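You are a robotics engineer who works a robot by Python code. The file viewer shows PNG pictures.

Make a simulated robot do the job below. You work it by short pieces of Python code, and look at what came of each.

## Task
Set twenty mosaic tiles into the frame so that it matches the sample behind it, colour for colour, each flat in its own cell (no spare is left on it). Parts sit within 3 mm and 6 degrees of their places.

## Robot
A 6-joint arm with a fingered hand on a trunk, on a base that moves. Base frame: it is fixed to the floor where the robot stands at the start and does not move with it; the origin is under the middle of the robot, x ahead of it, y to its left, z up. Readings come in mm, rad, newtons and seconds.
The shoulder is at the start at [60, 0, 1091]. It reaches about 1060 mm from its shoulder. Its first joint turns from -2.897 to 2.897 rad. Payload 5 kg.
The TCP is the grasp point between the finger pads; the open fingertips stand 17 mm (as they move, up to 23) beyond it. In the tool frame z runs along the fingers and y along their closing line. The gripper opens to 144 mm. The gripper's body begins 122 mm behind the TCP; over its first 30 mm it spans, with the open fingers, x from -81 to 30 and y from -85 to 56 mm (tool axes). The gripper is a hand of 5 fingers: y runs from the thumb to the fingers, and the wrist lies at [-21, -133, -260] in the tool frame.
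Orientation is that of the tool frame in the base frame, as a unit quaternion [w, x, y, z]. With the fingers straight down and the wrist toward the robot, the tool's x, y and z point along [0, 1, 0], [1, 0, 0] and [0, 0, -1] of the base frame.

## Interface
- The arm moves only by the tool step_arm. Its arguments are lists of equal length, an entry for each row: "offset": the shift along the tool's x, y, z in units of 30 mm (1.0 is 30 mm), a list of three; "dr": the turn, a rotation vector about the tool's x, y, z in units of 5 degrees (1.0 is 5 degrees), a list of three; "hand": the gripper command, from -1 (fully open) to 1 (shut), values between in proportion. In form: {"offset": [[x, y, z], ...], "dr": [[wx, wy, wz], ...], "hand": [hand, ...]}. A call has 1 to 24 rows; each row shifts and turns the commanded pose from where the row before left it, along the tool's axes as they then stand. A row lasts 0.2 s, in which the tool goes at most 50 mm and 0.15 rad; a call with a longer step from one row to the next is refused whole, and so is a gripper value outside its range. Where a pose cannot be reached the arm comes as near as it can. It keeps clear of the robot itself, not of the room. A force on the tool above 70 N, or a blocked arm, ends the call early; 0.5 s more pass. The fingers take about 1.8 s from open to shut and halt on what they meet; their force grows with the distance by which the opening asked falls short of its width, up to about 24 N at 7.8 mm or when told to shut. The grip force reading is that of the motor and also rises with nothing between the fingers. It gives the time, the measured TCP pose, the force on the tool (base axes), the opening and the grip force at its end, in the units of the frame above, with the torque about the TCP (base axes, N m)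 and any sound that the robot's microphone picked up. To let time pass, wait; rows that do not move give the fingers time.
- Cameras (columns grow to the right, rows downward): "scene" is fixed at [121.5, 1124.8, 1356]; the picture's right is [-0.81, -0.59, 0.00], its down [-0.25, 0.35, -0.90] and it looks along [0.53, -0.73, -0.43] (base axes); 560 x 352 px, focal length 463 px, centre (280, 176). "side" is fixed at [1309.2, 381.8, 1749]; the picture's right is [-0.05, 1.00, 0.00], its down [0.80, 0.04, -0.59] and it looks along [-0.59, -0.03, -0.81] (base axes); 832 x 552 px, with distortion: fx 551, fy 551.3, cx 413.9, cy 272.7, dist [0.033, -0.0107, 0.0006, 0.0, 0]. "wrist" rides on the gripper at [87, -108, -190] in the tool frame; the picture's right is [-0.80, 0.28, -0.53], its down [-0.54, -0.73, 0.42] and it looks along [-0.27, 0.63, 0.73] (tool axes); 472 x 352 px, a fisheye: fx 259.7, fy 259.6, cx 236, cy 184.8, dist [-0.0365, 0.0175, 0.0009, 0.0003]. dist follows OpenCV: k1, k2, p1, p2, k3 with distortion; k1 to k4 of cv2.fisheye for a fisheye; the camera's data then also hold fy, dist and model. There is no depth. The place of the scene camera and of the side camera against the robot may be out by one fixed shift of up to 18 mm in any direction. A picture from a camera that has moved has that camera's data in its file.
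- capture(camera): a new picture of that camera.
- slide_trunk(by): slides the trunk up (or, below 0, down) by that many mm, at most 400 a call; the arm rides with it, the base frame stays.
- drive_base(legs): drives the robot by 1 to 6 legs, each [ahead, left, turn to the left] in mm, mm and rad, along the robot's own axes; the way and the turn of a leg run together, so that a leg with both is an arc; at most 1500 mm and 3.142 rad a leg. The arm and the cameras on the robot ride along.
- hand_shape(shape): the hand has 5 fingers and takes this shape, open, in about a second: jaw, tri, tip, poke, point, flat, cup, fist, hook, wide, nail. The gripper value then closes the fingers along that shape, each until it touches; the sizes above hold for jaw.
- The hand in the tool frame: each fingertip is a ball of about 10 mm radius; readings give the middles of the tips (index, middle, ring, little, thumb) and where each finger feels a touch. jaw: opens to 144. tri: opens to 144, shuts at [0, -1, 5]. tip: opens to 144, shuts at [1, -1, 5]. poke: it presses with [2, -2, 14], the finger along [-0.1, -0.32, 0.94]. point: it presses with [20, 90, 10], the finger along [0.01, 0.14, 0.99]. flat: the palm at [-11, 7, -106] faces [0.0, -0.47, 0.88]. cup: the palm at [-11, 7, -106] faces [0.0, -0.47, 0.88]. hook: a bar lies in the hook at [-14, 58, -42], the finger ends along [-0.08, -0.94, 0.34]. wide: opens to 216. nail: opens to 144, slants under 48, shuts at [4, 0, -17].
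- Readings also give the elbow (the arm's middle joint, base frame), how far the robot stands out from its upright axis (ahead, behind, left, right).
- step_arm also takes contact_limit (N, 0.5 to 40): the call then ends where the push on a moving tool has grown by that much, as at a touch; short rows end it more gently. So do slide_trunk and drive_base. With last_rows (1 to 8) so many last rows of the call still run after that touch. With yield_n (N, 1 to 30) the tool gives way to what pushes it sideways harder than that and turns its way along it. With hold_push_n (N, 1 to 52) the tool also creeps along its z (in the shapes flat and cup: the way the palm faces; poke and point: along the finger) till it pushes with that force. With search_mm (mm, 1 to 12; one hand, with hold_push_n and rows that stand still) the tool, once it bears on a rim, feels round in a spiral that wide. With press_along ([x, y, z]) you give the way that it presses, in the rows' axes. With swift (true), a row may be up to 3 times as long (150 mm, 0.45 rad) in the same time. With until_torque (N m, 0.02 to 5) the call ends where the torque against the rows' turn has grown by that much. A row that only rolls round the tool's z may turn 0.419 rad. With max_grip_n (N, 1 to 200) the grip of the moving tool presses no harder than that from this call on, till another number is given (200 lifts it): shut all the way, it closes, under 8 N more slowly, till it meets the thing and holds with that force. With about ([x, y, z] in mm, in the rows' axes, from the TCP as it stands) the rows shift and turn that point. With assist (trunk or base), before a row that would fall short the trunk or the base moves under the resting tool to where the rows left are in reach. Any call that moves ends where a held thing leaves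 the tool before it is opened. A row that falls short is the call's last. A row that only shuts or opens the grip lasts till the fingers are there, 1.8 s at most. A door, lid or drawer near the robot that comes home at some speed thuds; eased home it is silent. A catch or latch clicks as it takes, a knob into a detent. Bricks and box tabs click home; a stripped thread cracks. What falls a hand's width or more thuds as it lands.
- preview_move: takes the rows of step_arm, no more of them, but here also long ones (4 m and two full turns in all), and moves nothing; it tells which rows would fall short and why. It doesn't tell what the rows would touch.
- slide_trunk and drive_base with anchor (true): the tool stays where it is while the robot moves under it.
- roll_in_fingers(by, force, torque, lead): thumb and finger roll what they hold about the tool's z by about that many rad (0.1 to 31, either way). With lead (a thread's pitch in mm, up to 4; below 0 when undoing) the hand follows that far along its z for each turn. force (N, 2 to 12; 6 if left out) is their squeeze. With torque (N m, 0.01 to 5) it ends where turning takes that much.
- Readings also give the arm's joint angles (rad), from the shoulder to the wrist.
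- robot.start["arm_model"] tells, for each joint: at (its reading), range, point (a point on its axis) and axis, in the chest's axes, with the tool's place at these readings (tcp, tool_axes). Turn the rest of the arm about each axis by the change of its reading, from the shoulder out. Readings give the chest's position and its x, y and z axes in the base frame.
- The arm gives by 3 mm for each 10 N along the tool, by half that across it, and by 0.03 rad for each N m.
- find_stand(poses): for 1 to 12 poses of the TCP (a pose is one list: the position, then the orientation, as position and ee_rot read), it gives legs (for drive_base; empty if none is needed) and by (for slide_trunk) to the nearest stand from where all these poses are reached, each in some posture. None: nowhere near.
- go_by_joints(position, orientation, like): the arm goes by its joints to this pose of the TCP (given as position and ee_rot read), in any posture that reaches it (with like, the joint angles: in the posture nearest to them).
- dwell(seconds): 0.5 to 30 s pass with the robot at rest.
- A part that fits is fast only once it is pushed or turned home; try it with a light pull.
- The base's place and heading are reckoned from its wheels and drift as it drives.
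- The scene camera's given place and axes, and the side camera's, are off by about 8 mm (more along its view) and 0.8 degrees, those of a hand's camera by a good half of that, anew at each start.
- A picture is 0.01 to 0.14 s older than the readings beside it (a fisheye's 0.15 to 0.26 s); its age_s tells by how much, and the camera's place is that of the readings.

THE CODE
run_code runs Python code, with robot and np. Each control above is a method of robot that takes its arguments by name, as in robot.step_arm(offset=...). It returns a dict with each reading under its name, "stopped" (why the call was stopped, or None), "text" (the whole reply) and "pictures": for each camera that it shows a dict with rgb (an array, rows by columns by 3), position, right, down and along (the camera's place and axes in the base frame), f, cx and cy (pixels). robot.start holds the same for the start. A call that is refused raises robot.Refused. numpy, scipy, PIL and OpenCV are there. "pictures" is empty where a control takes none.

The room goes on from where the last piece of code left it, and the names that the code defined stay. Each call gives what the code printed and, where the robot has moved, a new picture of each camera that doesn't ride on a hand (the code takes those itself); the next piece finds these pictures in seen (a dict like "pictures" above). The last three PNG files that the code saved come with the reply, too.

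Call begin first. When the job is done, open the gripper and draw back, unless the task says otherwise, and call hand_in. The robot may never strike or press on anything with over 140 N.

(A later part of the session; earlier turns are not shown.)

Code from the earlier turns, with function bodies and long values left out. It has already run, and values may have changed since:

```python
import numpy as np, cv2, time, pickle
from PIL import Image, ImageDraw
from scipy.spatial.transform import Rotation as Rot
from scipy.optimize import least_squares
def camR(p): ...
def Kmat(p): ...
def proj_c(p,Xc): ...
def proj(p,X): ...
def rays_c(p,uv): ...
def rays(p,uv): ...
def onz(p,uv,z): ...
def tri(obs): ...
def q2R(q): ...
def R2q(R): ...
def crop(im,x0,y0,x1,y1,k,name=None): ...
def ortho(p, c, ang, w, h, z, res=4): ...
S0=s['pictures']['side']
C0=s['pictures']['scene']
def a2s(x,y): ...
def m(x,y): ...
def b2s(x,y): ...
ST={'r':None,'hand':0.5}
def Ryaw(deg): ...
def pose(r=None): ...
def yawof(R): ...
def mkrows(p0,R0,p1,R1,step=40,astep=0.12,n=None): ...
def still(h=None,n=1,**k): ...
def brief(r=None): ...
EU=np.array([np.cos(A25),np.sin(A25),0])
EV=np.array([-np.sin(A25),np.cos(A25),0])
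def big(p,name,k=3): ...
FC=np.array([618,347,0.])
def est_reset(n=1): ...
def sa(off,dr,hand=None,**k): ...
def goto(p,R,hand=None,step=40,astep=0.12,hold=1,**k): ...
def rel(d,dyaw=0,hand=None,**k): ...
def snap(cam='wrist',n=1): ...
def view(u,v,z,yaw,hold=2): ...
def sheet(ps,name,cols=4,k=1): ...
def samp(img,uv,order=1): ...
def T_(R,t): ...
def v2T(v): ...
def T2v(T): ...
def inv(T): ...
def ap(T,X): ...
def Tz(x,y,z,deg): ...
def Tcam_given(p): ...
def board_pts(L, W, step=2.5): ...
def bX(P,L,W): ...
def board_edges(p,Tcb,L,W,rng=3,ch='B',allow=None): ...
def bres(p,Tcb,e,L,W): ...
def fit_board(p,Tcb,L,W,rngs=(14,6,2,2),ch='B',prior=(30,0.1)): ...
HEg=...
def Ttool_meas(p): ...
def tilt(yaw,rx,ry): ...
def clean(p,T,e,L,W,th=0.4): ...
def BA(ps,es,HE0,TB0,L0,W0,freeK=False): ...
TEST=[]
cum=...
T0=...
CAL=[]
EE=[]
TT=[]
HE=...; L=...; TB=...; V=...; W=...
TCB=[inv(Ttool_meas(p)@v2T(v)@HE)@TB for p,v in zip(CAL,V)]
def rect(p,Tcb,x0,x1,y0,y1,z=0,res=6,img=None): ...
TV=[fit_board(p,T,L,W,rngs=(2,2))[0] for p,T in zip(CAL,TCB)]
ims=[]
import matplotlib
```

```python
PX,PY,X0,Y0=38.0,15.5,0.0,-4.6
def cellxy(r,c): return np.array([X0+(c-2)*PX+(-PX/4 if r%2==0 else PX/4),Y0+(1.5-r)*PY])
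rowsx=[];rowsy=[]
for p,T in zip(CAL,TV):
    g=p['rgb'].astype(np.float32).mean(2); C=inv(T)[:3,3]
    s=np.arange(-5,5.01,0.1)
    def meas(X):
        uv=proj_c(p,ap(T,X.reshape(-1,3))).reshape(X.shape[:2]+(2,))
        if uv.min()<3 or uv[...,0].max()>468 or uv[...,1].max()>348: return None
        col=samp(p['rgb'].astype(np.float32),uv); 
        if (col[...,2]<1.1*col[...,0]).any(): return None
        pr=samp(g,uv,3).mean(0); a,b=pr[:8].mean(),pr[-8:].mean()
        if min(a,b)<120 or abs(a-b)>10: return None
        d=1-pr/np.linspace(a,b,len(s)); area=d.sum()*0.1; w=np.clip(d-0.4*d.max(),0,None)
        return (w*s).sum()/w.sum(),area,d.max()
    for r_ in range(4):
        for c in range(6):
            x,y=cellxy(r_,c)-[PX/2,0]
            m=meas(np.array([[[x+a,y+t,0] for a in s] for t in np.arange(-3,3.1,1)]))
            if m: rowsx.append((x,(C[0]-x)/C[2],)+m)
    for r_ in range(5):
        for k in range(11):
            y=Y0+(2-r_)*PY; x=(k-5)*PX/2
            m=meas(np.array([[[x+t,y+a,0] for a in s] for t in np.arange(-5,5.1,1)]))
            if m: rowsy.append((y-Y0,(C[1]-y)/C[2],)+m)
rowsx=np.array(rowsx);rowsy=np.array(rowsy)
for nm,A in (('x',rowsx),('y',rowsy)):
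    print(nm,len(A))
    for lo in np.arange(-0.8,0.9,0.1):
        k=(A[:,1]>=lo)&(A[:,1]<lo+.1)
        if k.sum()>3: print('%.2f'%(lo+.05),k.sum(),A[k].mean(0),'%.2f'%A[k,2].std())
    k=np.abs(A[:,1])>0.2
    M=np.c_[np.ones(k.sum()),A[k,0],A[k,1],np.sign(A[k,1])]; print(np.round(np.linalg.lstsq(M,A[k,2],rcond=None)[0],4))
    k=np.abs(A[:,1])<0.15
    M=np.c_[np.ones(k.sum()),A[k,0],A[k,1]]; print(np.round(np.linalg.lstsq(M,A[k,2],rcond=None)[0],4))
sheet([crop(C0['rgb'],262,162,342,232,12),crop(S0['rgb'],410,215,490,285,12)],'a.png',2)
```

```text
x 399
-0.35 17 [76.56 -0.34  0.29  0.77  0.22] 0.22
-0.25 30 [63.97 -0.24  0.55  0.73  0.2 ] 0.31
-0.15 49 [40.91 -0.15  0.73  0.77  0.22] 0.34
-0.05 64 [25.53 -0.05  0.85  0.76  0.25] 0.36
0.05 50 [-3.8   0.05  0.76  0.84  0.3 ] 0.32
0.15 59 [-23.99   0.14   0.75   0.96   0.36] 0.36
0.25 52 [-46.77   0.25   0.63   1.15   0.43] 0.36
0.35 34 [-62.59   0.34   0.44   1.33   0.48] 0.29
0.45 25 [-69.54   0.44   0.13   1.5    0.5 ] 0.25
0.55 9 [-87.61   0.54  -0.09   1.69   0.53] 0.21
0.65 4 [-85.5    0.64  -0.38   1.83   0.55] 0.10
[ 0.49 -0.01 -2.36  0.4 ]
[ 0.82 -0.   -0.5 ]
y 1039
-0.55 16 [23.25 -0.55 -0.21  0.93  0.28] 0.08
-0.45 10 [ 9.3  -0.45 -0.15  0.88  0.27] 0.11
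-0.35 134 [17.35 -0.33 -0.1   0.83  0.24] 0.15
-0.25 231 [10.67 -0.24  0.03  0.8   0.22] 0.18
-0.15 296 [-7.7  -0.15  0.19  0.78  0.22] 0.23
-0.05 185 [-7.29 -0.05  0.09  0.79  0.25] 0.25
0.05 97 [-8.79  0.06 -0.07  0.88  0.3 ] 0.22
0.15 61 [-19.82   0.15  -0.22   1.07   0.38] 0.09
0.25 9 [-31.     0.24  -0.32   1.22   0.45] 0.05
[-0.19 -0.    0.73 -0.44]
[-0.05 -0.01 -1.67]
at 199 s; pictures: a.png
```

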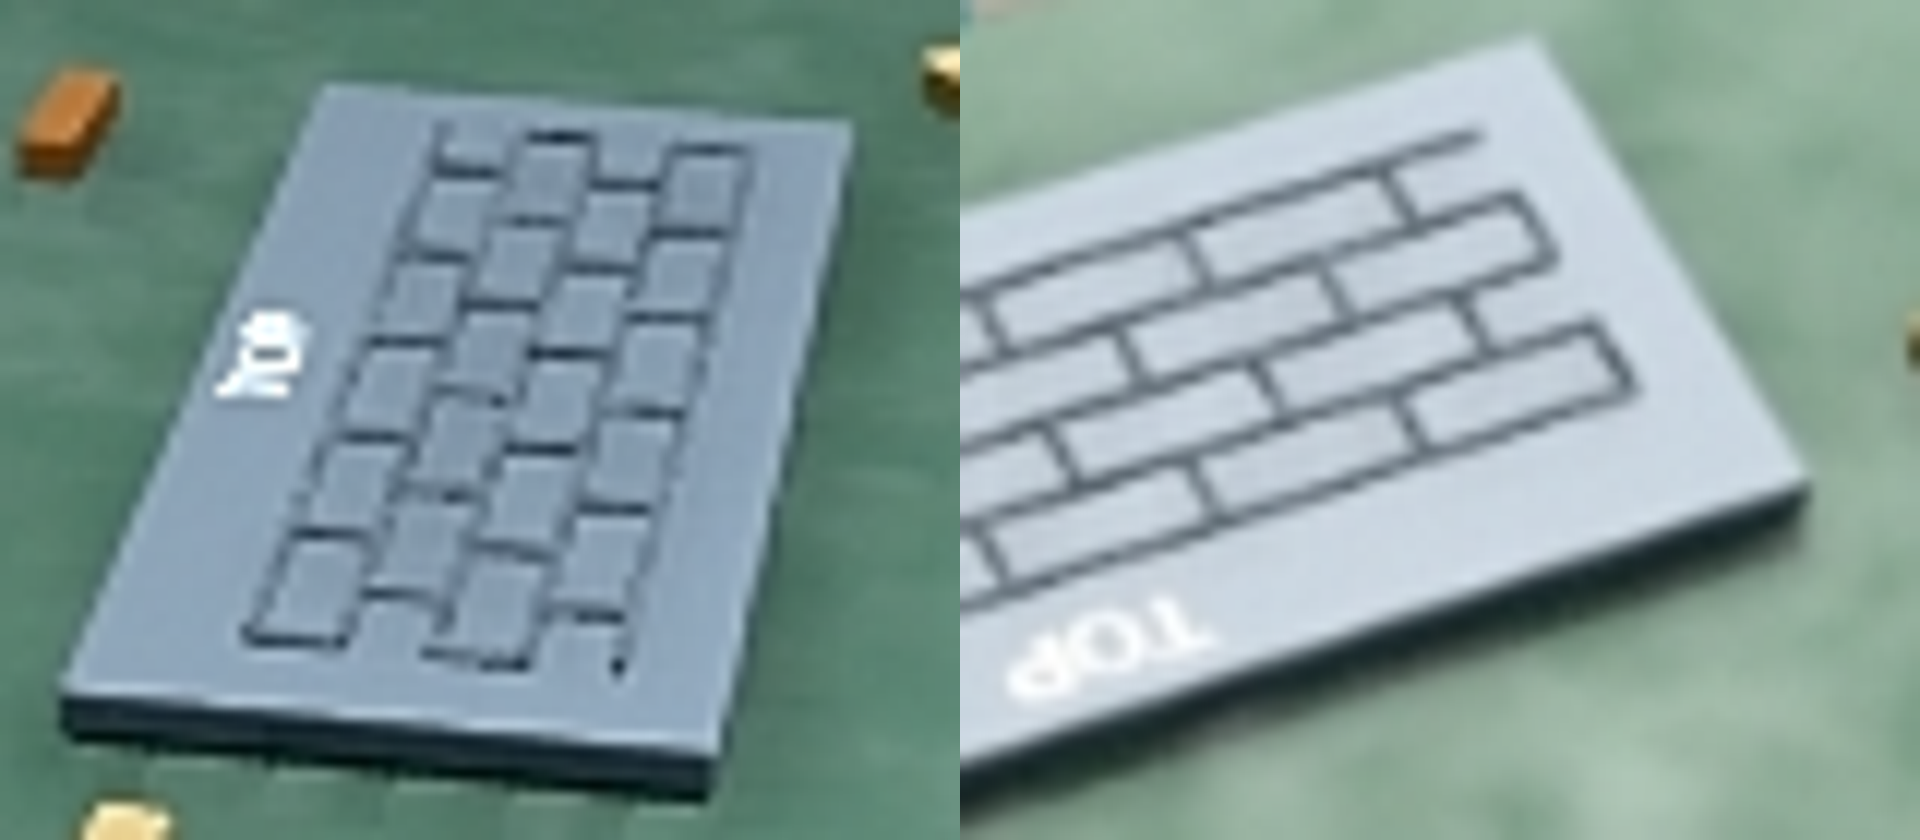

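```python
lib6 = r'''
from scipy.special import ndtr
FACES=[((0,0,1),[(-1,-1,1),(1,-1,1),(1,1,1),(-1,1,1)]),((1,0,0),[(1,-1,0),(1,1,0),(1,1,1),(1,-1,1)]),((-1,0,0),[(-1,1,0),(-1,-1,0),(-1,-1,1),(-1,1,1)]),
       ((0,1,0),[(1,1,0),(-1,1,0),(-1,1,1),(1,1,1)]),((0,-1,0),[(-1,-1,0),(1,-1,0),(1,-1,1),(-1,-1,1)])]
BASE=[(-1,-1,0),(1,-1,0),(1,1,0),(-1,1,0)]
def cov_poly(q,px,sig):
    e=np.roll(q,-1,0)-q; ar=(q[:,0]*np.roll(q[:,1],-1)-q[:,1]*np.roll(q[:,0],-1)).sum()
    n=np.c_[-e[:,1],e[:,0]]/np.linalg.norm(e,axis=1,keepdims=True)*np.sign(ar)
    F=ndtr((px@n.T-(q*n).sum(1))/sig)
    return np.clip(F[:,0]+F[:,2]-1,0,1)*np.clip(F[:,1]+F[:,3]-1,0,1)
def boxpts(c,dim): return np.array(c,float)*[dim[0]/2,dim[1]/2,dim[2]]
def box_cov(p,Tct,dim,px,sig):
    # tile frame: origin in the middle of its underside
    C=inv(Tct)[:3,3]; out=[]
    for n,c in FACES:
        X=boxpts(c,dim)
        if np.dot(n,C-X[0])>0: out.append(cov_poly(proj_c(p,ap(Tct,X)),px,sig))
        else: out.append(np.zeros(len(px)))
    return np.array(out).T
def box_px(p,Tct,dim,pad=4,mask=None):
    q=proj_c(p,ap(Tct,boxpts(BASE+FACES[0][1],dim)))
    m=np.zeros(p['rgb'].shape[:2],np.uint8); cv2.fillConvexPoly(m,cv2.convexHull(np.round(q).astype(np.int32)),1)
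    m=cv2.dilate(m,cv2.getStructuringElement(cv2.MORPH_ELLIPSE,(2*pad+1,2*pad+1)))>0
    if mask is not None: m&=~mask
    y,x=np.nonzero(m); return np.c_[x,y].astype(float),p['rgb'][y,x].astype(float)
YCC=np.array([[0.299,0.587,0.114],[-0.169,-0.331,0.5],[0.5,-0.419,-0.081]])
def box_res(p,Tct,dim,px,val,sig=0.75,gam=1.0,ao=True,full=False,wt=None):
    Cv=box_cov(p,Tct,dim,px,sig); bg=np.clip(1-Cv.sum(1),0,1); d=(px-px.mean(0))/15
    cols=[Cv,bg[:,None],bg[:,None]*d]
    if ao:
        qb=proj_c(p,ap(Tct,boxpts(BASE,dim))); cols.append((bg*cov_poly(qb,px,2.5))[:,None])
    A=np.hstack(cols); v=255*(val/255)**gam
    w=np.ones(len(px)) if wt is None else wt
    Aw=A*w[:,None]
    co=np.linalg.solve(Aw.T@Aw+1e-3*np.eye(A.shape[1]),Aw.T@(v*w[:,None]))
    pred=255*(np.clip(A@co,0.3,None)/255)**(1/gam)
    r=((pred-val)@YCC.T)*w[:,None]
    if full: return r,pred,co
    return r.ravel()
def color_of(rgb):
    r,g,b=[float(x) for x in rgb]
    if b>0.8*r and r>110: return 'W'
    if g>0.7*r and r>110: return 'Y'
    if r>1.5*g and r>2.3*b: return 'O'
    return 'D'
'''
open('lib6.py','w').write(lib6); exec(lib6)
# rough tile list from the side camera
g=S0['rgb'].astype(int)
pts={'D':[(213,385),(327,452),(288,1033),(1185,186),(1263,229),(1405,447)],'O':[(265,552),(346,575),(665,485),(900,445),(1230,121),(1270,372)],'Y':[(502,294),(1015,275),(904,567),(1240,426),(1292,481)],'W':[(462,783),(682,857),(830,495),(1122,328),(1318,583),(1511,516)]}
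TILES={}
for c,l in pts.items():
    for i,(x,y) in enumerate(l):
        X=onz(S0,[a2s(x,y)],875)[0]; 
        o=ortho(S0,X,0,50,50,875,2).astype(float); ref=o[48:53,48:53].mean((0,1))
        m=(np.linalg.norm(o-ref,axis=2)<45).astype(np.uint8); n,lab=cv2.connectedComponents(m); yy,xx=np.nonzero(lab==lab[50,50])
        w_,v_=np.linalg.eigh(np.cov(xx,-yy)); a=np.degrees(np.arctan2(v_[1,1],v_[0,1]))
        dd=Rot.from_euler('z',0.7,degrees=True).apply(X-[618.1,347.1,875])
        TILES[c+str(i)]=np.array([623.8+dd[0],357.5+dd[1],(a+0.7+90)%180-90]); print(c+str(i),TILES[c+str(i)])
handmask=np.zeros((352,472),np.uint8)
cv2.fillPoly(handmask,[np.array([(300,112),(330,110),(472,195),(472,352),(250,315),(200,290),(200,258),(245,255),(255,230),(220,232),(222,210),(262,160)],np.int32)],1); handmask=handmask>0
def tile_views(k,zm,dim,maxd=400):
    out=[]
    for p,T in zip(CAL,TCB):
        Tcw=T@inv(TB); Tct=Tcw@Tz(*TILES[k][:2],zm,TILES[k][2])
        q=proj_c(p,ap(Tct,boxpts(BASE+FACES[0][1],dim)))
        if q.min()<10 or q[:,0].max()>460 or q[:,1].max()>340 or Tct[2,3]<50 or np.linalg.norm(Tct[:3,3])>maxd: continue
        if cv2.dilate(handmask.astype(np.uint8),np.ones((13,13)))[q[:,1].astype(int),q[:,0].astype(int)].any(): continue
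        out.append((p,Tcw))
    return out
for k in ['O2','O3','W2','Y2','Y1','W3']:
  vs=tile_views(k,874,(34,12.5,10))
  for gam in (1.0,2.2):
    x=np.r_[TILES[k][:2],874,TILES[k][2],34.5,12.5,10,0.8,np.zeros(2*len(vs))]
    def sh(p,d): pp=dict(p); pp['cx']=p['cx']+d[0]; pp['cy']=p['cy']+d[1]; return pp
    for it,pad in enumerate((7,4)):
        D=[box_px(sh(p,x[8+2*i:10+2*i]),Tcw@Tz(*x[:4]),x[4:7],pad) for i,(p,Tcw) in enumerate(vs)]
        f=lambda x: np.concatenate([box_res(sh(p,x[8+2*i:10+2*i]),Tcw@Tz(*x[:4]),x[4:7],*D[i],sig=x[7],gam=gam) for i,(p,Tcw) in enumerate(vs)]+[x[8:]*10])
        so=least_squares(f,x,method='lm',max_nfev=25*len(x)); x=so.x
    print(k,len(vs),gam,x[:8],'rms %.2f'%so.fun.std(),'shift %.2f'%x[8:].std())
```

```text
D0 [706.68   5.83 -64.09]
D1 [753.81  90.73 -15.11]
D2 [1100.98  148.04  -66.88]
D3 [492.18 652.22 -40.33]
D4 [529.83 702.7   26.72]
D5 [708.44 770.18 -29.84]
O0 [827.62  69.2   82.05]
O1 [840.43 121.3   42.97]
O2 [765.57 306.12 -66.86]
O3 [726.65 452.17 -64.89]
O4 [425.23 690.84 -64.41]
O5 [654.38 692.71  82.5 ]
Y0 [619.86 181.08 -18.03]
Y1 [581.93 529.09 -70.07]
Y2 [814.87 455.57  49.58]
Y3 [698.68 668.52  49.73]
Y4 [738.54 696.12  -2.29]
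W0 [965.77 212.85 -64.47]
W1 [1000.    337.99  -59.94]
W2 [766.64 409.18  39.32]
W3 [623.65 598.94 -46.25]
W4 [810.25 702.17  28.96]
W5 [755.71 825.81  82.  ]
O2 7 1.0 [764.31 305.62 875.04 -66.88  34.13  12.15   6.78   1.  ] rms 2.41 shift 0.15
O2 7 2.2 [763.18 306.11 876.15 -66.88  33.53  11.32   7.59   0.95] rms 2.62 shift 0.24
O3 15 1.0 [726.15 451.83 873.38 -65.01  34.25  12.18   6.98   0.99] rms 2.55 shift 0.22
O3 15 2.2 [724.92 451.25 875.13 -64.91  33.6   11.49   7.42   0.96] rms 2.70 shift 0.23
W2 15 1.0 [764.39 408.01 873.96  38.62  34.72  12.53   8.61   0.71] rms 3.97 shift 0.49
W2 15 2.2 [764.74 408.02 873.32  38.65  34.25  12.01   8.64   0.69] rms 3.98 shift 0.49
Y2 7 1.0 [815.71 454.98 871.46  49.79  34.75  12.17   8.43   0.77] rms 2.85 shift 0.29
Y2 7 2.2 [814.86 454.73 871.89  49.86  33.85  11.53   9.04   0.74] rms 2.80 shift 0.25
Y1 12 1.0 [580.44 528.16 875.09 -69.33  34.66  12.02   7.64   0.77] rms 3.29 shift 0.38
Y1 12 2.2 [579.92 527.14 875.65 -69.26  33.47  11.53   9.23   0.69] rms 3.63 shift 0.52
W3 4 1.0 [624.79 606.31 864.92 -47.29  36.06  13.32   9.08   0.71] rms 2.77 shift 0.41
W3 4 2.2 [624.04 605.11 866.15 -47.21  35.06  12.68   9.11   0.69] rms 2.89 shift 0.38
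at 199 s; pictures: none, as the robot has not moved
```

```python
def show_fit(p,Tct,dim,px,pred,k=8,half=26):
    c=np.round(proj_c(p,ap(Tct,[[0,0,dim[2]/2]]))[0]).astype(int)
    im=cv2.copyMakeBorder(p['rgb'],half,half,half,half,cv2.BORDER_CONSTANT); im2=im.copy()
    if pred is not None: im2[px[:,1].astype(int)+half,px[:,0].astype(int)+half]=np.clip(pred,0,255)
    a=im[c[1]:c[1]+2*half,c[0]:c[0]+2*half]; b=im2[c[1]:c[1]+2*half,c[0]:c[0]+2*half]
    d=np.clip(128+4*(a.astype(int)-b),0,255).astype(np.uint8)
    return cv2.resize(np.hstack([a,b,d]),None,fx=k,fy=k,interpolation=cv2.INTER_NEAREST)
ims=[]
dim=np.array([34.5,12.2,9])
for k,x0 in [('O3',[726.15,451.83,-65]),('W2',[764.39,408.01,38.6]),('Y1',[580.44,528.16,-69.3])]:
    TILES[k]=np.array(x0); vs=tile_views(k,874,dim,330)
    for p,Tcw in [vs[0],vs[len(vs)//2],vs[-1]]:
        x=np.r_[x0,dim,0.8]
        D=box_px(p,Tcw@Tz(x[0],x[1],874,x[2]),dim,5)
        f=lambda x,full=False: box_res(p,Tcw@Tz(x[0],x[1],874,x[2]),x[3:6],*D,sig=x[6],full=full)
        x=least_squares(f,x,method='lm').x; r_,pred,co=f(x,True); print(k,p['id'],x,r_.std(0))
        ims.append(show_fit(p,Tcw@Tz(x[0],x[1],874,x[2]),x[3:6],D[0],pred,k=6))
sheet(ims,'a.png',2)
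```

```text
O3 94 [726.1  451.16 -65.19  34.02  12.13   6.92   0.99] [3.76 1.14 1.44]
O3 95 [725.24 450.82 -64.87  33.85  12.11   8.11   1.08] [2.75 0.94 1.21]
O3 95 [725.24 450.82 -64.87  33.85  12.11   8.11   1.08] [2.75 0.94 1.21]
W2 94 [765.13 408.34  38.62  34.63  12.45   8.84   0.66] [4.33 0.47 1.01]
W2 95 [764.86 408.46  38.83  34.76  12.53   8.63   0.72] [3.91 0.38 1.03]
W2 95 [764.86 408.46  38.83  34.76  12.53   8.63   0.72] [3.91 0.38 1.03]
Y1 79 [580.95 528.18 -69.24  34.44  12.02   8.93   0.74] [3.73 1.56 1.73]
Y1 94 [581.24 531.22 -69.63  36.09  12.13   4.2    0.93] [7.53 1.49 1.3 ]
Y1 99 [580.83 528.72 -69.05  34.46  12.07   8.17   0.81] [3.16 1.52 1.73]
at 199 s; pictures: a.png
```

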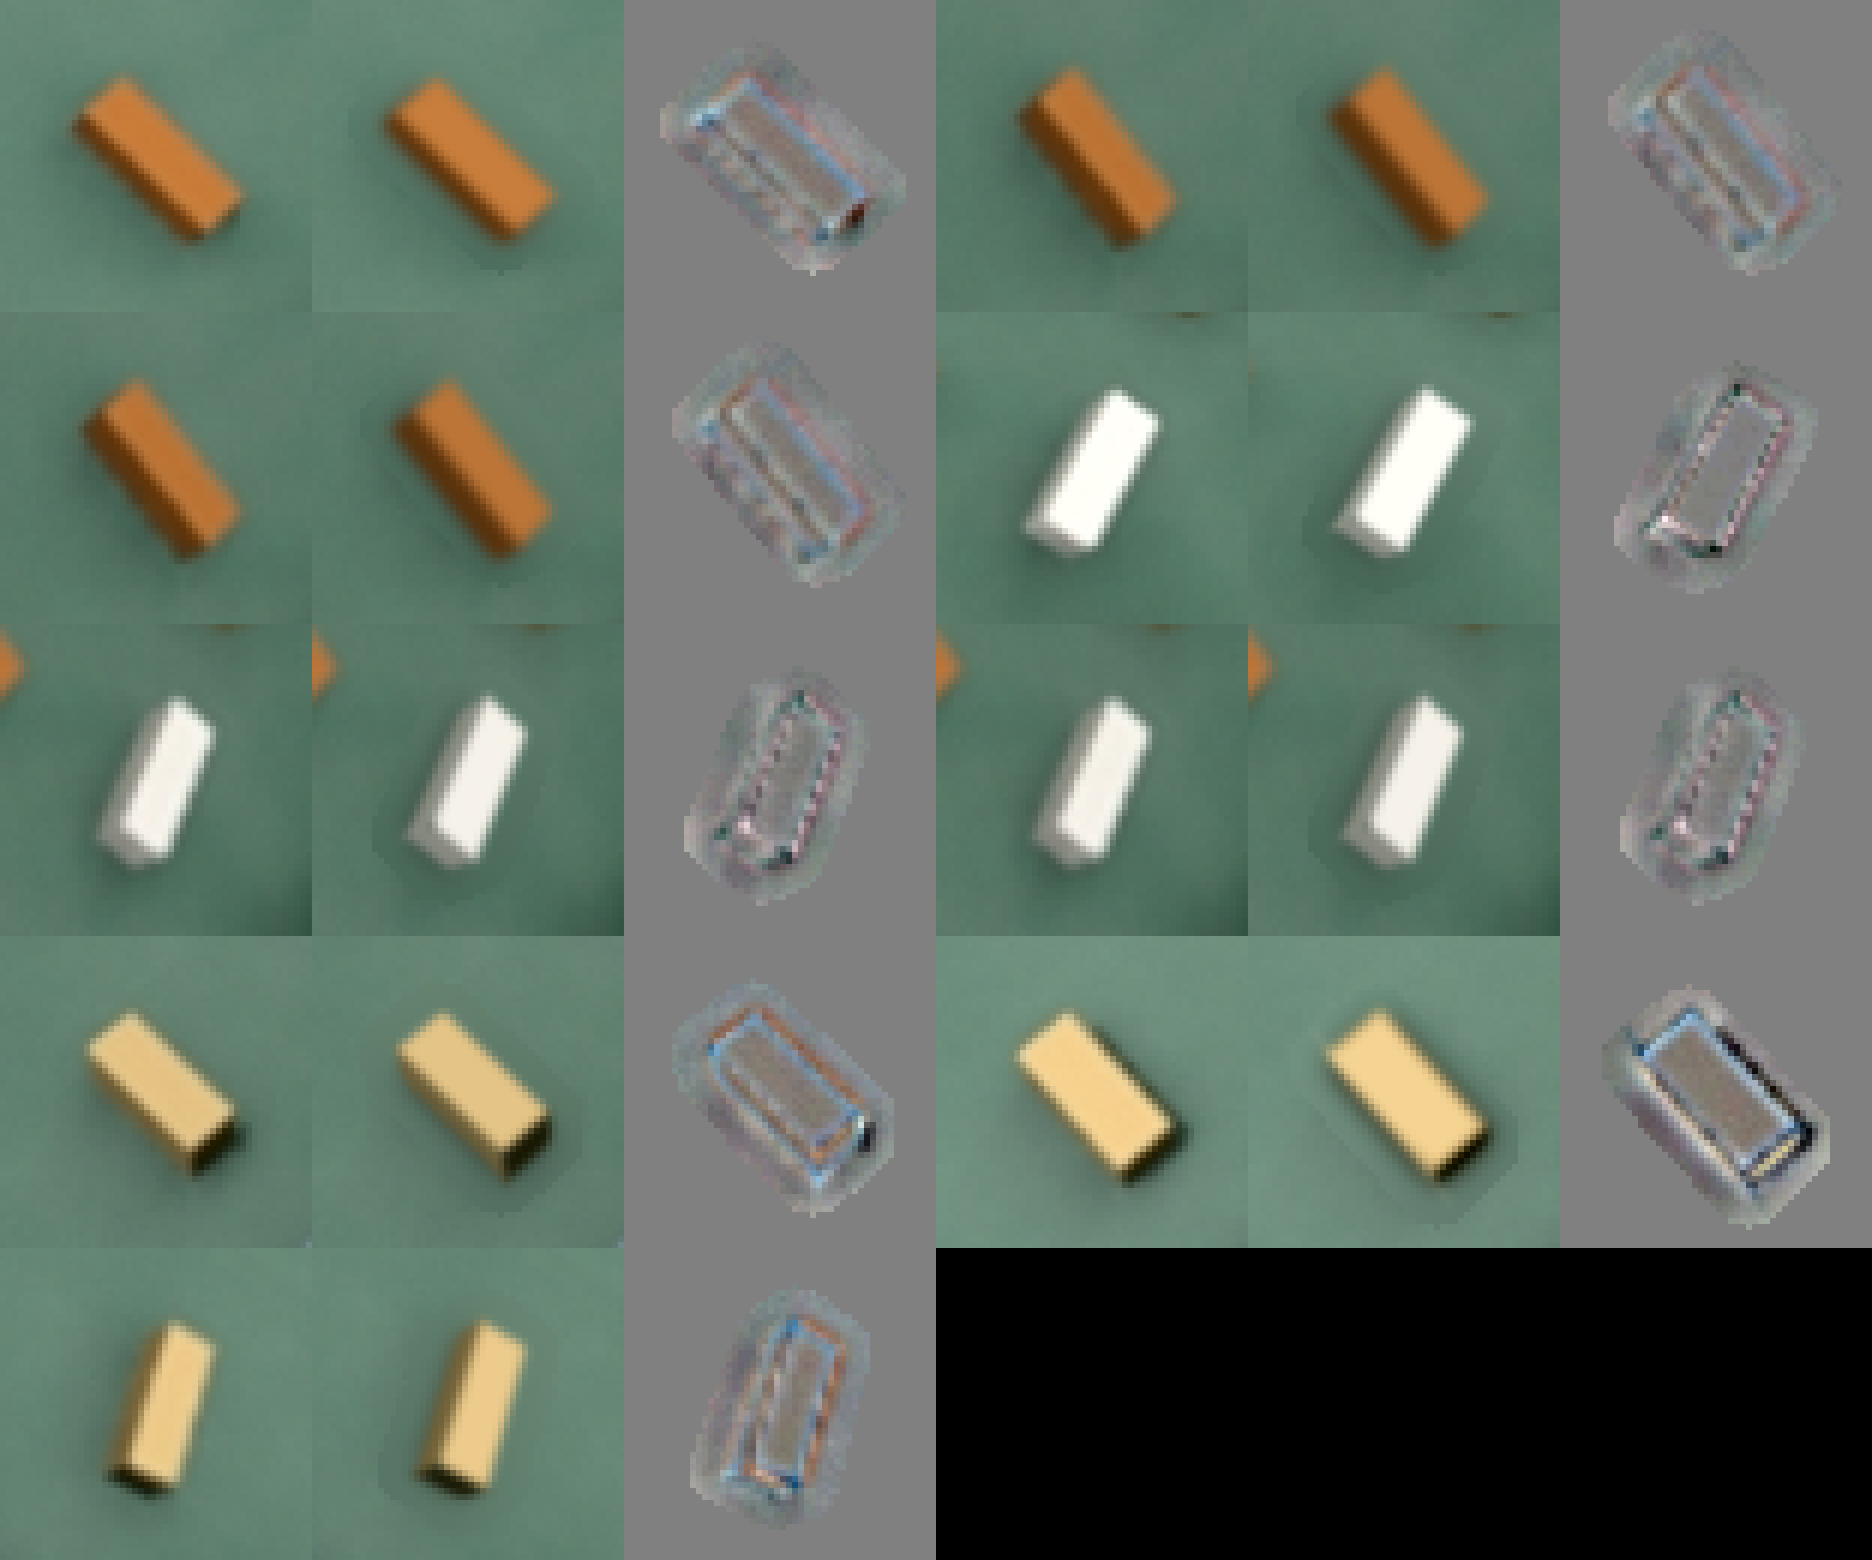

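```python
def hand_for(gap): return 1-gap/72.0
def descend(dz,stepmm=0.5,limit=2.0,hand=None):
    n=int(np.ceil(dz/stepmm)); d=ST['R'].T@np.array([0,0,-dz/n])/30
    for i in range(0,n,24):
        m=min(24,n-i); r=sa([d]*m,[[0,0,0]]*m,hand,contact_limit=limit)
        if r['stopped']: break
    return r
def vis_tool(p,rngs=(5,2,2)):
    T,e,res=fit_board(p,inv(Ttool_meas(p)@HE)@TB,L,W,rngs=rngs,prior=(3,0.004)); return TB@inv(T)@inv(HE),T,e,res
def report(tag=''):
    r=still(None,4); p=snap(); Tv,T,e,res=vis_tool(p)
    print(tag,'meas',Ttool_meas(p)[:3,3],'vis',Tv[:3,3],np.bincount(e['E'],minlength=4),'F',r['mean force'],'gap',r['finger_gap'],'ff',r['finger_force'],r['fingertips'][0],r['fingertips'][4])
    return p
goto([745,245,930],25,hand=hand_for(24),hold=3)
goto([745,245,900],25,hold=3); report('above')
r=descend(16); print(r['text'])
p=report('touch')
for i in range(3):
    rel([0,0,0.7]); p2=report('up')
rel([0,0,25])
big(p,'a.png')
```

```text
above meas [746.1  244.27 898.88] vis [745.88 244.42 899.66] [88 44 40  0] F [-0.2, -0.2, -0.07] gap 22.7 ff 0.0 [1.2, 21.0, 5.8] [0.4, -22.8, 3.7]
clock: 207.5
position: [745.0, 245.5, 890.2]
ee_rot: [0.0, 0.537, 0.844, 0.0]
force: [0.9, -0.5, 0.0]
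torque: [-0.02, -0.01, 0.02]
finger_gap: 23.9
finger_force: 0.0
shape: tip
fingertips: [[0.9, 21.7, 5.3], [-12.9, -5.1, -67.6], [-34.8, -10.1, -79.2], [-52.1, -10.9, -86.3], [0.4, -22.8, 3.7]]
joint angles: [0.398, -0.068, 0.0, 2.047, 0.25, 0.693, -0.864]
elbow: [240.9, 155.5, 1276.7]
joints allow a turn about the tool's z of: [0.175, -1.745]
trunk travel left (down, up): [-332.0, 258.0]
robot x, y, heading: [171.5, 128.4, 0.436]
stands out: [629.0, 319.0, 319.0, 319.0]
chest position: [172.2, 127.5, 922.6]
chest axes: [[0.9057, 0.4238, -0.0006], [-0.4238, 0.9057, -0.0001], [0.0005, 0.0003, 1.0]]
stopped in row 24: the force on the tool changed by as much as was asked; the commanded pose now lies on the row's line, as far along as the tool got
touch meas [745.37 245.45 889.98] vis [744.97 245.41 890.78] [88 42 40  0] F [-0.01, -0.08, -0.01] gap 23.9 ff 0.0 [0.9, 21.7, 5.3] [0.4, -22.8, 3.7]
up meas [745.46 246.07 891.38] vis [745.4  245.75 892.2 ] [88 41 39  0] F [0.12, 0.26, -0.09] gap 23.9 ff 0.1 [0.9, 21.7, 5.3] [0.4, -22.8, 3.7]
up meas [745.   246.35 892.91] vis [744.51 246.2  892.56] [89 43 40  0] F [-0.1, 0.03, 0.08] gap 23.9 ff 0.1 [0.9, 21.7, 5.3] [0.4, -22.8, 3.7]
up meas [743.39 246.37 893.12] vis [744.02 245.93 894.25] [89 43 40  0] F [0.33, -0.1, -0.31] gap 23.9 ff 0.0 [0.9, 21.7, 5.3] [0.4, -22.8, 3.7]
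at 213 s; pictures: scene, side, a.png
```

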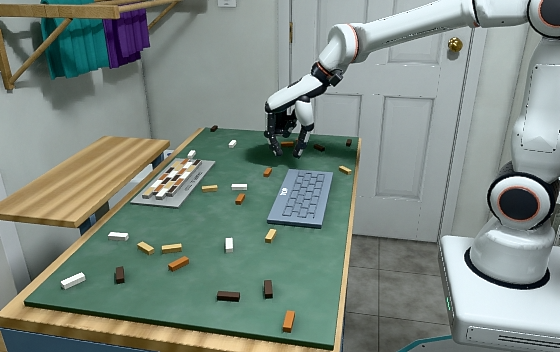

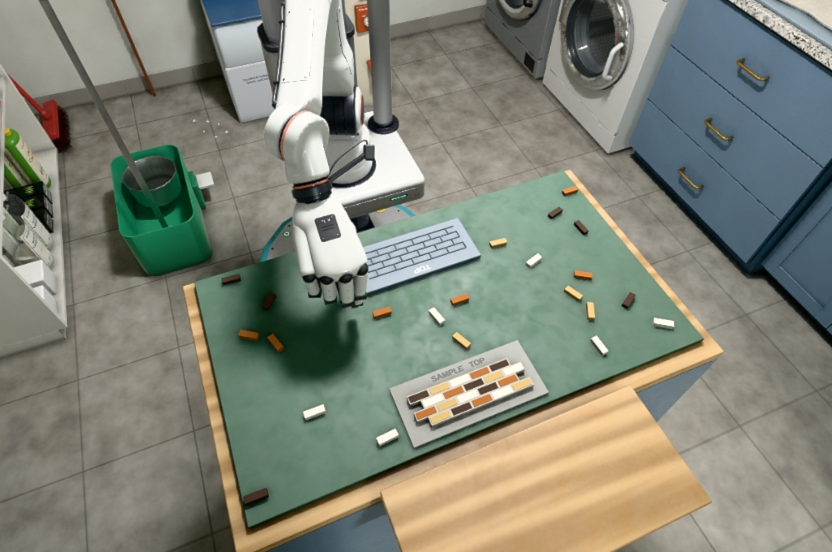

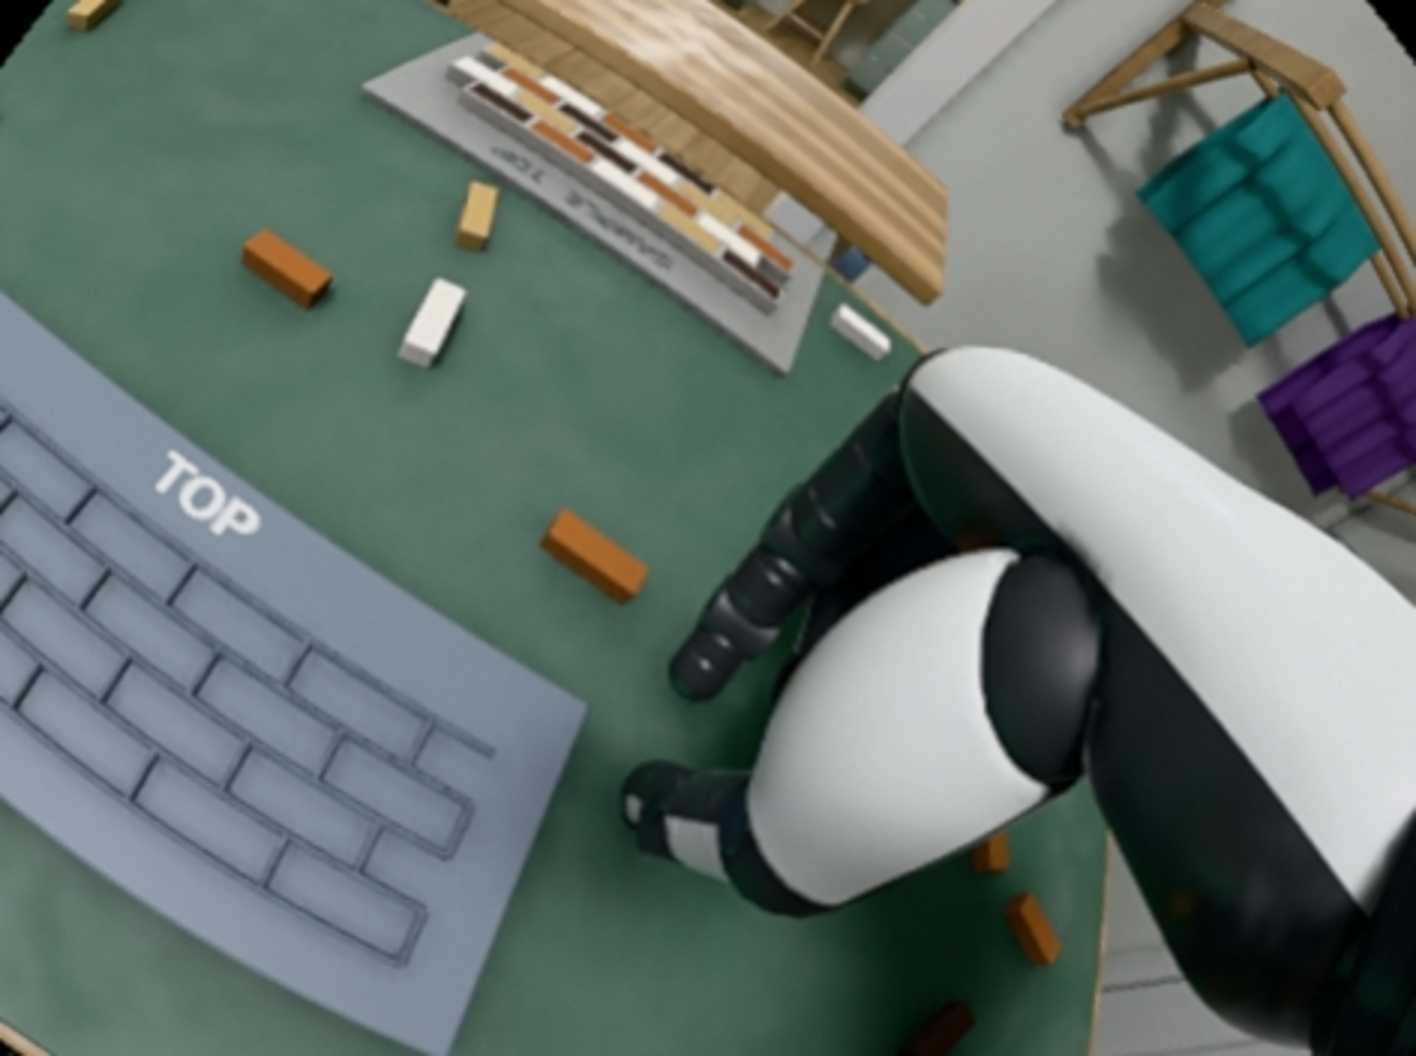

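```python
goto([750,235,893],25,hold=3)
for i in range(9):
    rel([0,0,-0.6]); p=report('tip')
    if ST['r']['mean force'][2]>4: break
rel([0,0,25])
r=robot.hand_shape(shape='nail'); ST['r']=r; print(r['finger_gap'])
still(hand_for(24),6); report('nail')
goto([750,235,878],25,hold=3); report('nail')
r=descend(14); print(r['stopped']); p=report('touch')
rel([0,0,1.8])
for i in range(9):
    rel([0,0,-0.6]); p=report('nail')
    if ST['r']['mean force'][2]>4: break
pc=snap('scene')
rel([0,0,40])
sheet([crop(p['rgb'],190,190,300,300,8),crop(pc['rgb'],260,115,315,170,16)],'a.png',2)
```

```text
tip meas [750.02 234.93 891.78] vis [750.24 234.57 891.84] [83 41 41  0] F [-0.1, -0.04, -0.03] gap 23.9 ff 0.0 [0.9, 21.7, 5.3] [0.4, -22.8, 3.7]
tip meas [750.02 234.92 891.79] vis [750.24 234.54 891.84] [83 41 41  0] F [-0.16, -0.02, -0.29] gap 23.9 ff 0.1 [0.9, 21.7, 5.3] [0.4, -22.8, 3.7]
tip meas [749.72 234.13 890.79] vis [749.98 234.24 891.18] [83 41 41  0] F [-0.33, 0.26, 0.09] gap 23.9 ff 0.0 [0.9, 21.7, 5.3] [0.4, -22.8, 3.7]
tip meas [750.53 234.35 890.19] vis [750.44 234.51 890.73] [83 41 41  0] F [0.07, -0.03, -0.17] gap 23.9 ff 0.1 [0.9, 21.7, 5.3] [0.4, -22.8, 3.7]
tip meas [749.63 234.77 889.55] vis [750.38 234.52 890.35] [83 41 41  0] F [0.18, 0.55, 2.55] gap 23.7 ff 0.0 [-0.1, 21.4, 6.4] [0.4, -22.8, 3.7]
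tip meas [749.44 234.68 889.46] vis [750.21 234.41 890.3 ] [83 41 41  0] F [0.47, 0.92, 2.85] gap 24.8 ff 0.0 [-0.1, 21.4, 6.4] [0.2, -24.3, 3.7]
tip meas [749.26 234.59 889.42] vis [749.96 234.34 890.48] [83 41 41  0] F [-0.12, 0.99, 5.12] gap 24.5 ff 0.2 [-0.1, 21.4, 6.4] [1.1, -22.9, 4.4]
129.7
nail meas [748.36 234.45 913.55] vis [747.51 233.89 914.27] [86 45 41  0] F [0.29, -0.02, 0.02] gap 24.0 ff 0.1 [4.2, 23.0, -16.7] [2.5, -22.5, -17.9]
nail meas [750.76 235.48 879.31] vis [750.26 236.36 879.94] [83 38 41  0] F [-0.14, -0.12, 0.13] gap 24.0 ff 0.0 [4.2, 23.0, -16.7] [2.5, -22.5, -17.9]
stopped in row 24: the force on the tool changed by as much as was asked; the commanded pose now lies on the row's line, as far along as the tool got
touch meas [750.03 234.57 867.31] vis [750.51 234.73 867.77] [81 35 40  0] F [0.07, 0.06, 0.36] gap 23.6 ff 0.1 [4.1, 21.4, -15.4] [2.5, -22.5, -17.9]
nail meas [750.81 234.21 866.65] vis [751.25 233.84 867.77] [81 34 40  0] F [0.08, 0.06, -0.03] gap 24.9 ff 0.1 [2.5, 22.9, -15.8] [2.5, -22.5, -17.9]
nail meas [749.57 233.75 867.31] vis [750.58 234.34 867.54] [81 36 40  0] F [-0.15, -0.06, 1.57] gap 23.7 ff 0.1 [3.7, 22.2, -16.7] [2.5, -22.5, -17.9]
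nail meas [750.88 234.09 866.76] vis [751.25 234.83 867.29] [81 35 40  0] F [-0.43, -0.31, 1.18] gap 24.8 ff 0.0 [2.6, 22.2, -16.1] [2.5, -22.5, -17.9]
nail meas [752.33 235.24 866.31] vis [752.32 235.34 866.87] [80 33 40  0] F [-0.84, -0.59, 3.24] gap 24.1 ff 0.0 [2.6, 22.2, -16.1] [2.5, -22.5, -17.9]
nail meas [752.17 235.16 866.39] vis [751.88 235.13 867.46] [81 33 40  0] F [-0.63, 0.32, 5.17] gap 24.2 ff 0.0 [2.6, 22.2, -16.1] [2.5, -22.5, -17.9]
at 249 s; pictures: scene, side, a.png
```

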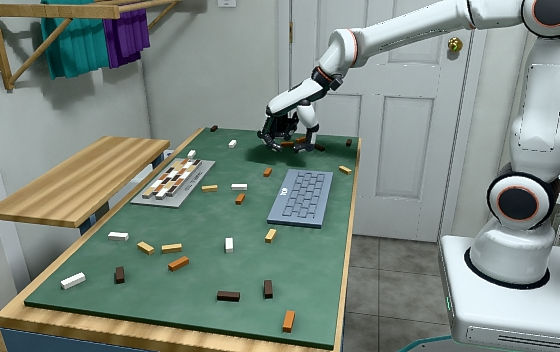

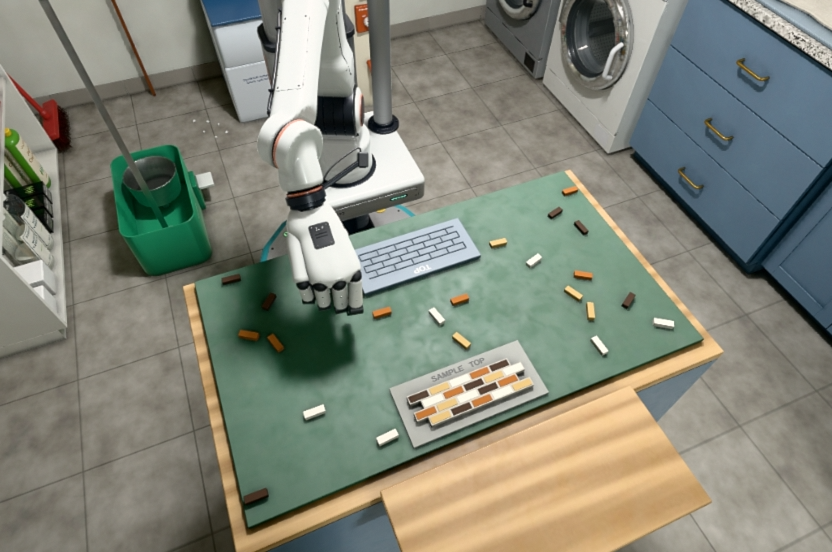

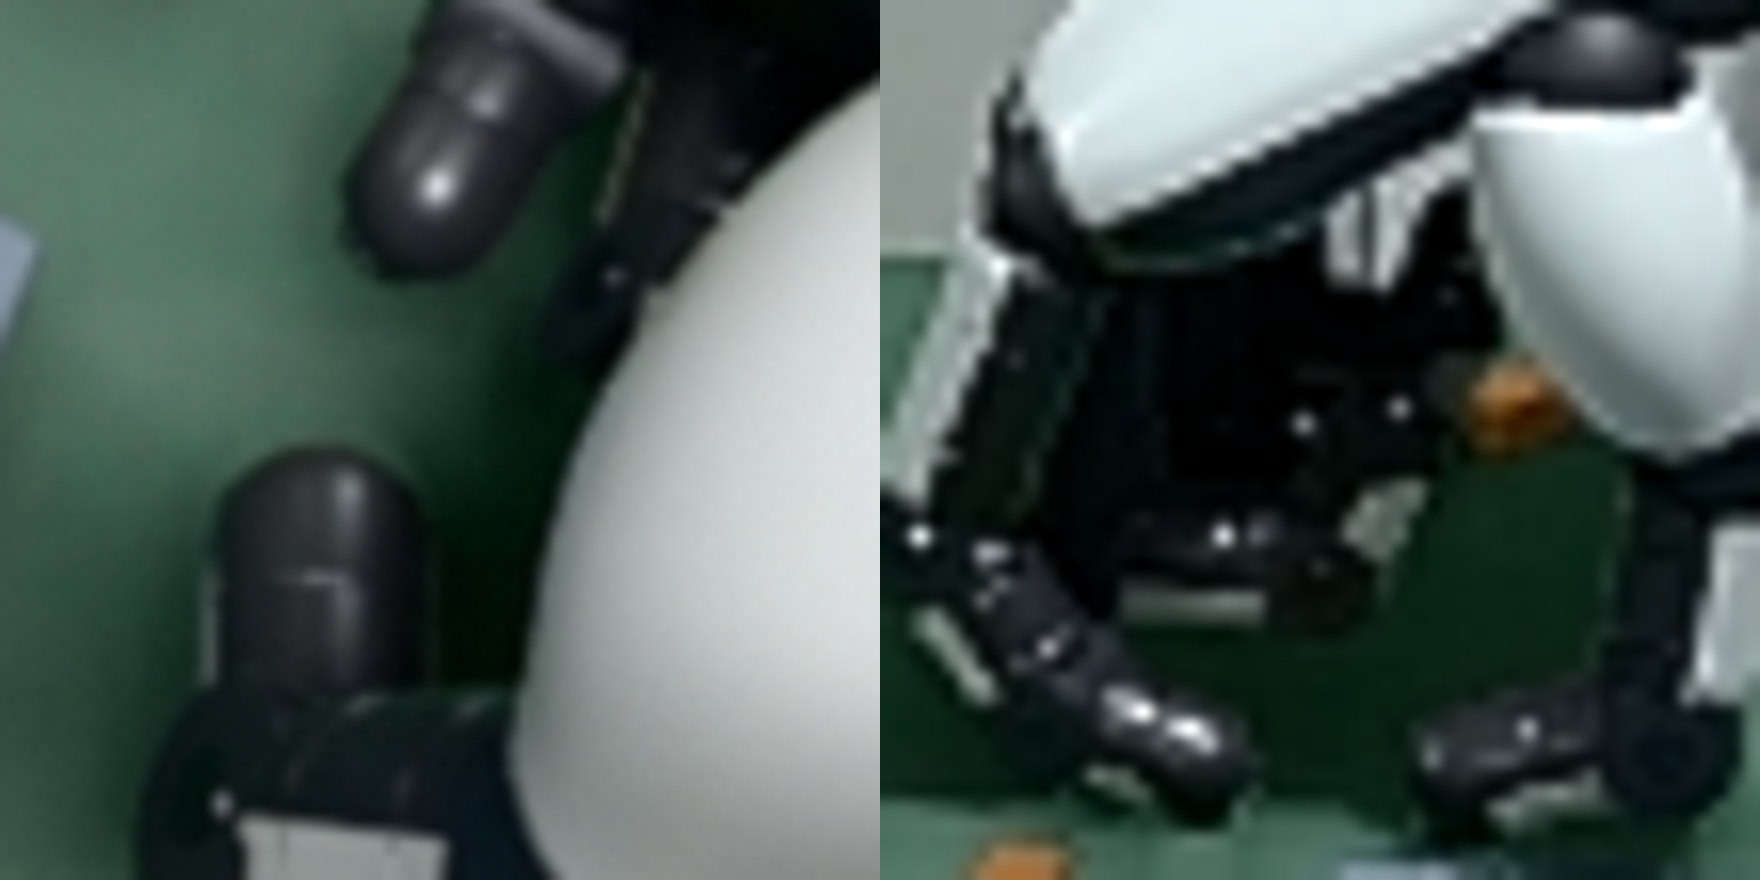

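```python
lib7 = r'''
ZM=874.0; DIM=np.array([34.3,12.1,9.2])
def box_res(p,Tct,dim,px,val,sig=(0.7,1.15),ao=True,full=False,cw=2.0,wt=None):
    v=val@YCC.T; d=(px-px.mean(0))/15; qb=proj_c(p,ap(Tct,boxpts(BASE,dim)))
    aoc=cov_poly(qb,px,2.5); aoc2=cov_poly(qb,px,5); R=[]; P=[]; CO=[]
    w=np.ones(len(px)) if wt is None else wt
    for s_,ch in ((sig[0],[0]),(sig[1],[1,2])):
        Cv=box_cov(p,Tct,dim,px,s_); bg=np.clip(1-Cv.sum(1),0,1)
        cols=[Cv,bg[:,None],bg[:,None]*d,bg[:,None]*np.c_[d[:,0]**2,d[:,1]**2,d[:,0]*d[:,1]]]
        if ao: cols+=[(bg*aoc)[:,None],(bg*aoc2)[:,None]]
        A=np.hstack(cols); Aw=A*w[:,None]; G=np.zeros((A.shape[1],)*2)
        for k in range(1,5):
            g=np.zeros(A.shape[1]); g[k]=1; g[0]=-0.45; G+=0.3*np.outer(g,g)
        G[np.arange(6,A.shape[1]),np.arange(6,A.shape[1])]+=0.1
        co=np.linalg.solve(Aw.T@Aw+G+1e-6*np.eye(len(G)),Aw.T@(v[:,ch]*w[:,None])); P.append(A@co); CO.append(co)
    P=np.hstack(P); r=(P-v)*[1,cw,cw]*w[:,None]
    if full: return r,P@np.linalg.inv(YCC).T,np.hstack(CO)@np.linalg.inv(YCC).T
    return r.ravel()
BODY=np.zeros((352,472),np.uint8)
cv2.fillPoly(BODY,[np.array([(300,112),(330,110),(472,195),(472,352),(250,315),(205,295),(205,272),(247,268),(252,245),(258,228),(250,205),(262,160)],np.int32)],1); BODY=BODY>0
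def finger_mask(p,grow=1.5):
    m=BODY.astype(np.uint8).copy(); ti,tt=np.array(p['tips'][0]),np.array(p['tips'][4])
    nail=ti[2]<-5
    for c,r_,b in ((ti,9.8,(0,0.85,-0.52) if nail else (0,0.5,-0.87)),(tt,11.3,(0,-0.95,-0.3) if nail else (0,-0.5,-0.87))):
        for s_ in np.arange(0,45,3):
            X=ap(inv(HE),c+s_*np.array(b)); u=proj_c(p,X)[0]
            cv2.circle(m,(int(u[0]*16),int(u[1]*16)),int(16*(260*r_/np.linalg.norm(X)*1.03+grow)),1,-1,shift=4)
    return m>0
def Tcw_of(p,useboard=True):
    T0=inv(Ttool_meas(p)@HE)
    if useboard:
        try:
            T,e,res=fit_board(p,T0@TB,L,W,rngs=(4,2),prior=(1.0,0.002)); n=np.bincount(e['E'],minlength=4)
            if min(n[0],n[1])>20 and max(n[2],n[3])>15: return T@inv(TB)
        except Exception as ex: pass
    return T0
def fit_tile(p,Tcw,x0,z=None,pads=(8,5,4),mask=None,search=0):
    z=ZM if z is None else z; x=np.array(x0,float)
    if mask is None: mask=finger_mask(p)
    if search:
        D=box_px(p,Tcw@Tz(x[0],x[1],z,x[2]),DIM,int(search*1.1+5),mask); best=None
        for dx in np.arange(-search,search+.1,3):
            for dy in np.arange(-search,search+.1,3):
                c=(box_res(p,Tcw@Tz(x[0]+dx,x[1]+dy,z,x[2]),DIM,*D,sig=(1.5,1.5),ao=False)**2).sum()
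                if best is None or c<best[0]: best=(c,dx,dy)
        x[:2]+=best[1:]
    for pad in pads:
        D=box_px(p,Tcw@Tz(x[0],x[1],z,x[2]),DIM,pad,mask)
        f=lambda d,full=False: box_res(p,Tcw@Tz(x[0]+d[0],x[1]+d[1],z,x[2]+d[2]),DIM,*D,full=full)
        x=x+least_squares(f,np.zeros(3),loss='soft_l1',f_scale=8,diff_step=None).x
    r_,pred,co=f(np.zeros(3),True)
    r_,pred,co=box_res(p,Tcw@Tz(x[0],x[1],z,x[2]),DIM,*D,full=True)
    return x,dict(rms=r_.std(),top=co[0],img=show_fit(p,Tcw@Tz(x[0],x[1],z,x[2]),DIM,D[0],pred,k=4))
def outline(p,Tct,k=6,half=40,dim=None,col=(255,0,0),img=None,c=None):
    dim=DIM if dim is None else dim
    if c is None: c=np.round(proj_c(p,ap(Tct,[[0,0,dim[2]/2]]))[0]).astype(int)
    if img is None:
        im=cv2.copyMakeBorder(p['rgb'],half,half,half,half,cv2.BORDER_CONSTANT)
        img=cv2.resize(im[c[1]:c[1]+2*half,c[0]:c[0]+2*half],None,fx=k,fy=k,interpolation=cv2.INTER_CUBIC)
    C=inv(Tct)[:3,3]
    for n,cc in FACES:
        X=boxpts(cc,dim)
        if np.dot(n,C-X[0])>0:
            q=(proj_c(p,ap(Tct,X))-c+half+0.5)*k-0.5
            cv2.polylines(img,[np.round(q*16).astype(np.int32)],True,col,1,cv2.LINE_AA,4)
    return img
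def look(n=4):
    still(None,n); return snap()
def wrap90(a): return (a+90)%180-90
'''
open('lib7.py','w').write(lib7); exec(lib7)
k='O2'; x=TILES[k]; yaw=x[2]+90
goto([x[0],x[1],900],yaw,hold=3); p=look(); Tcw=Tcw_of(p)
x,inf=fit_tile(p,Tcw,x,search=3); print(x,inf['rms'],inf['top']); TILES[k]=x
m=finger_mask(p); im=p['rgb'].copy(); im[m&~(cv2.erode(m.astype(np.uint8),np.ones((3,3)))>0)]=(255,0,255)
crop(im,150,160,330,330,6,'a.png'); Image.fromarray(inf['img']).save('b.png')
```

```text
[763.28 305.2  -66.93] 4.043639339107833 [152.22  90.72  31.82]
at 251 s; pictures: scene, side, a.png, b.png
```

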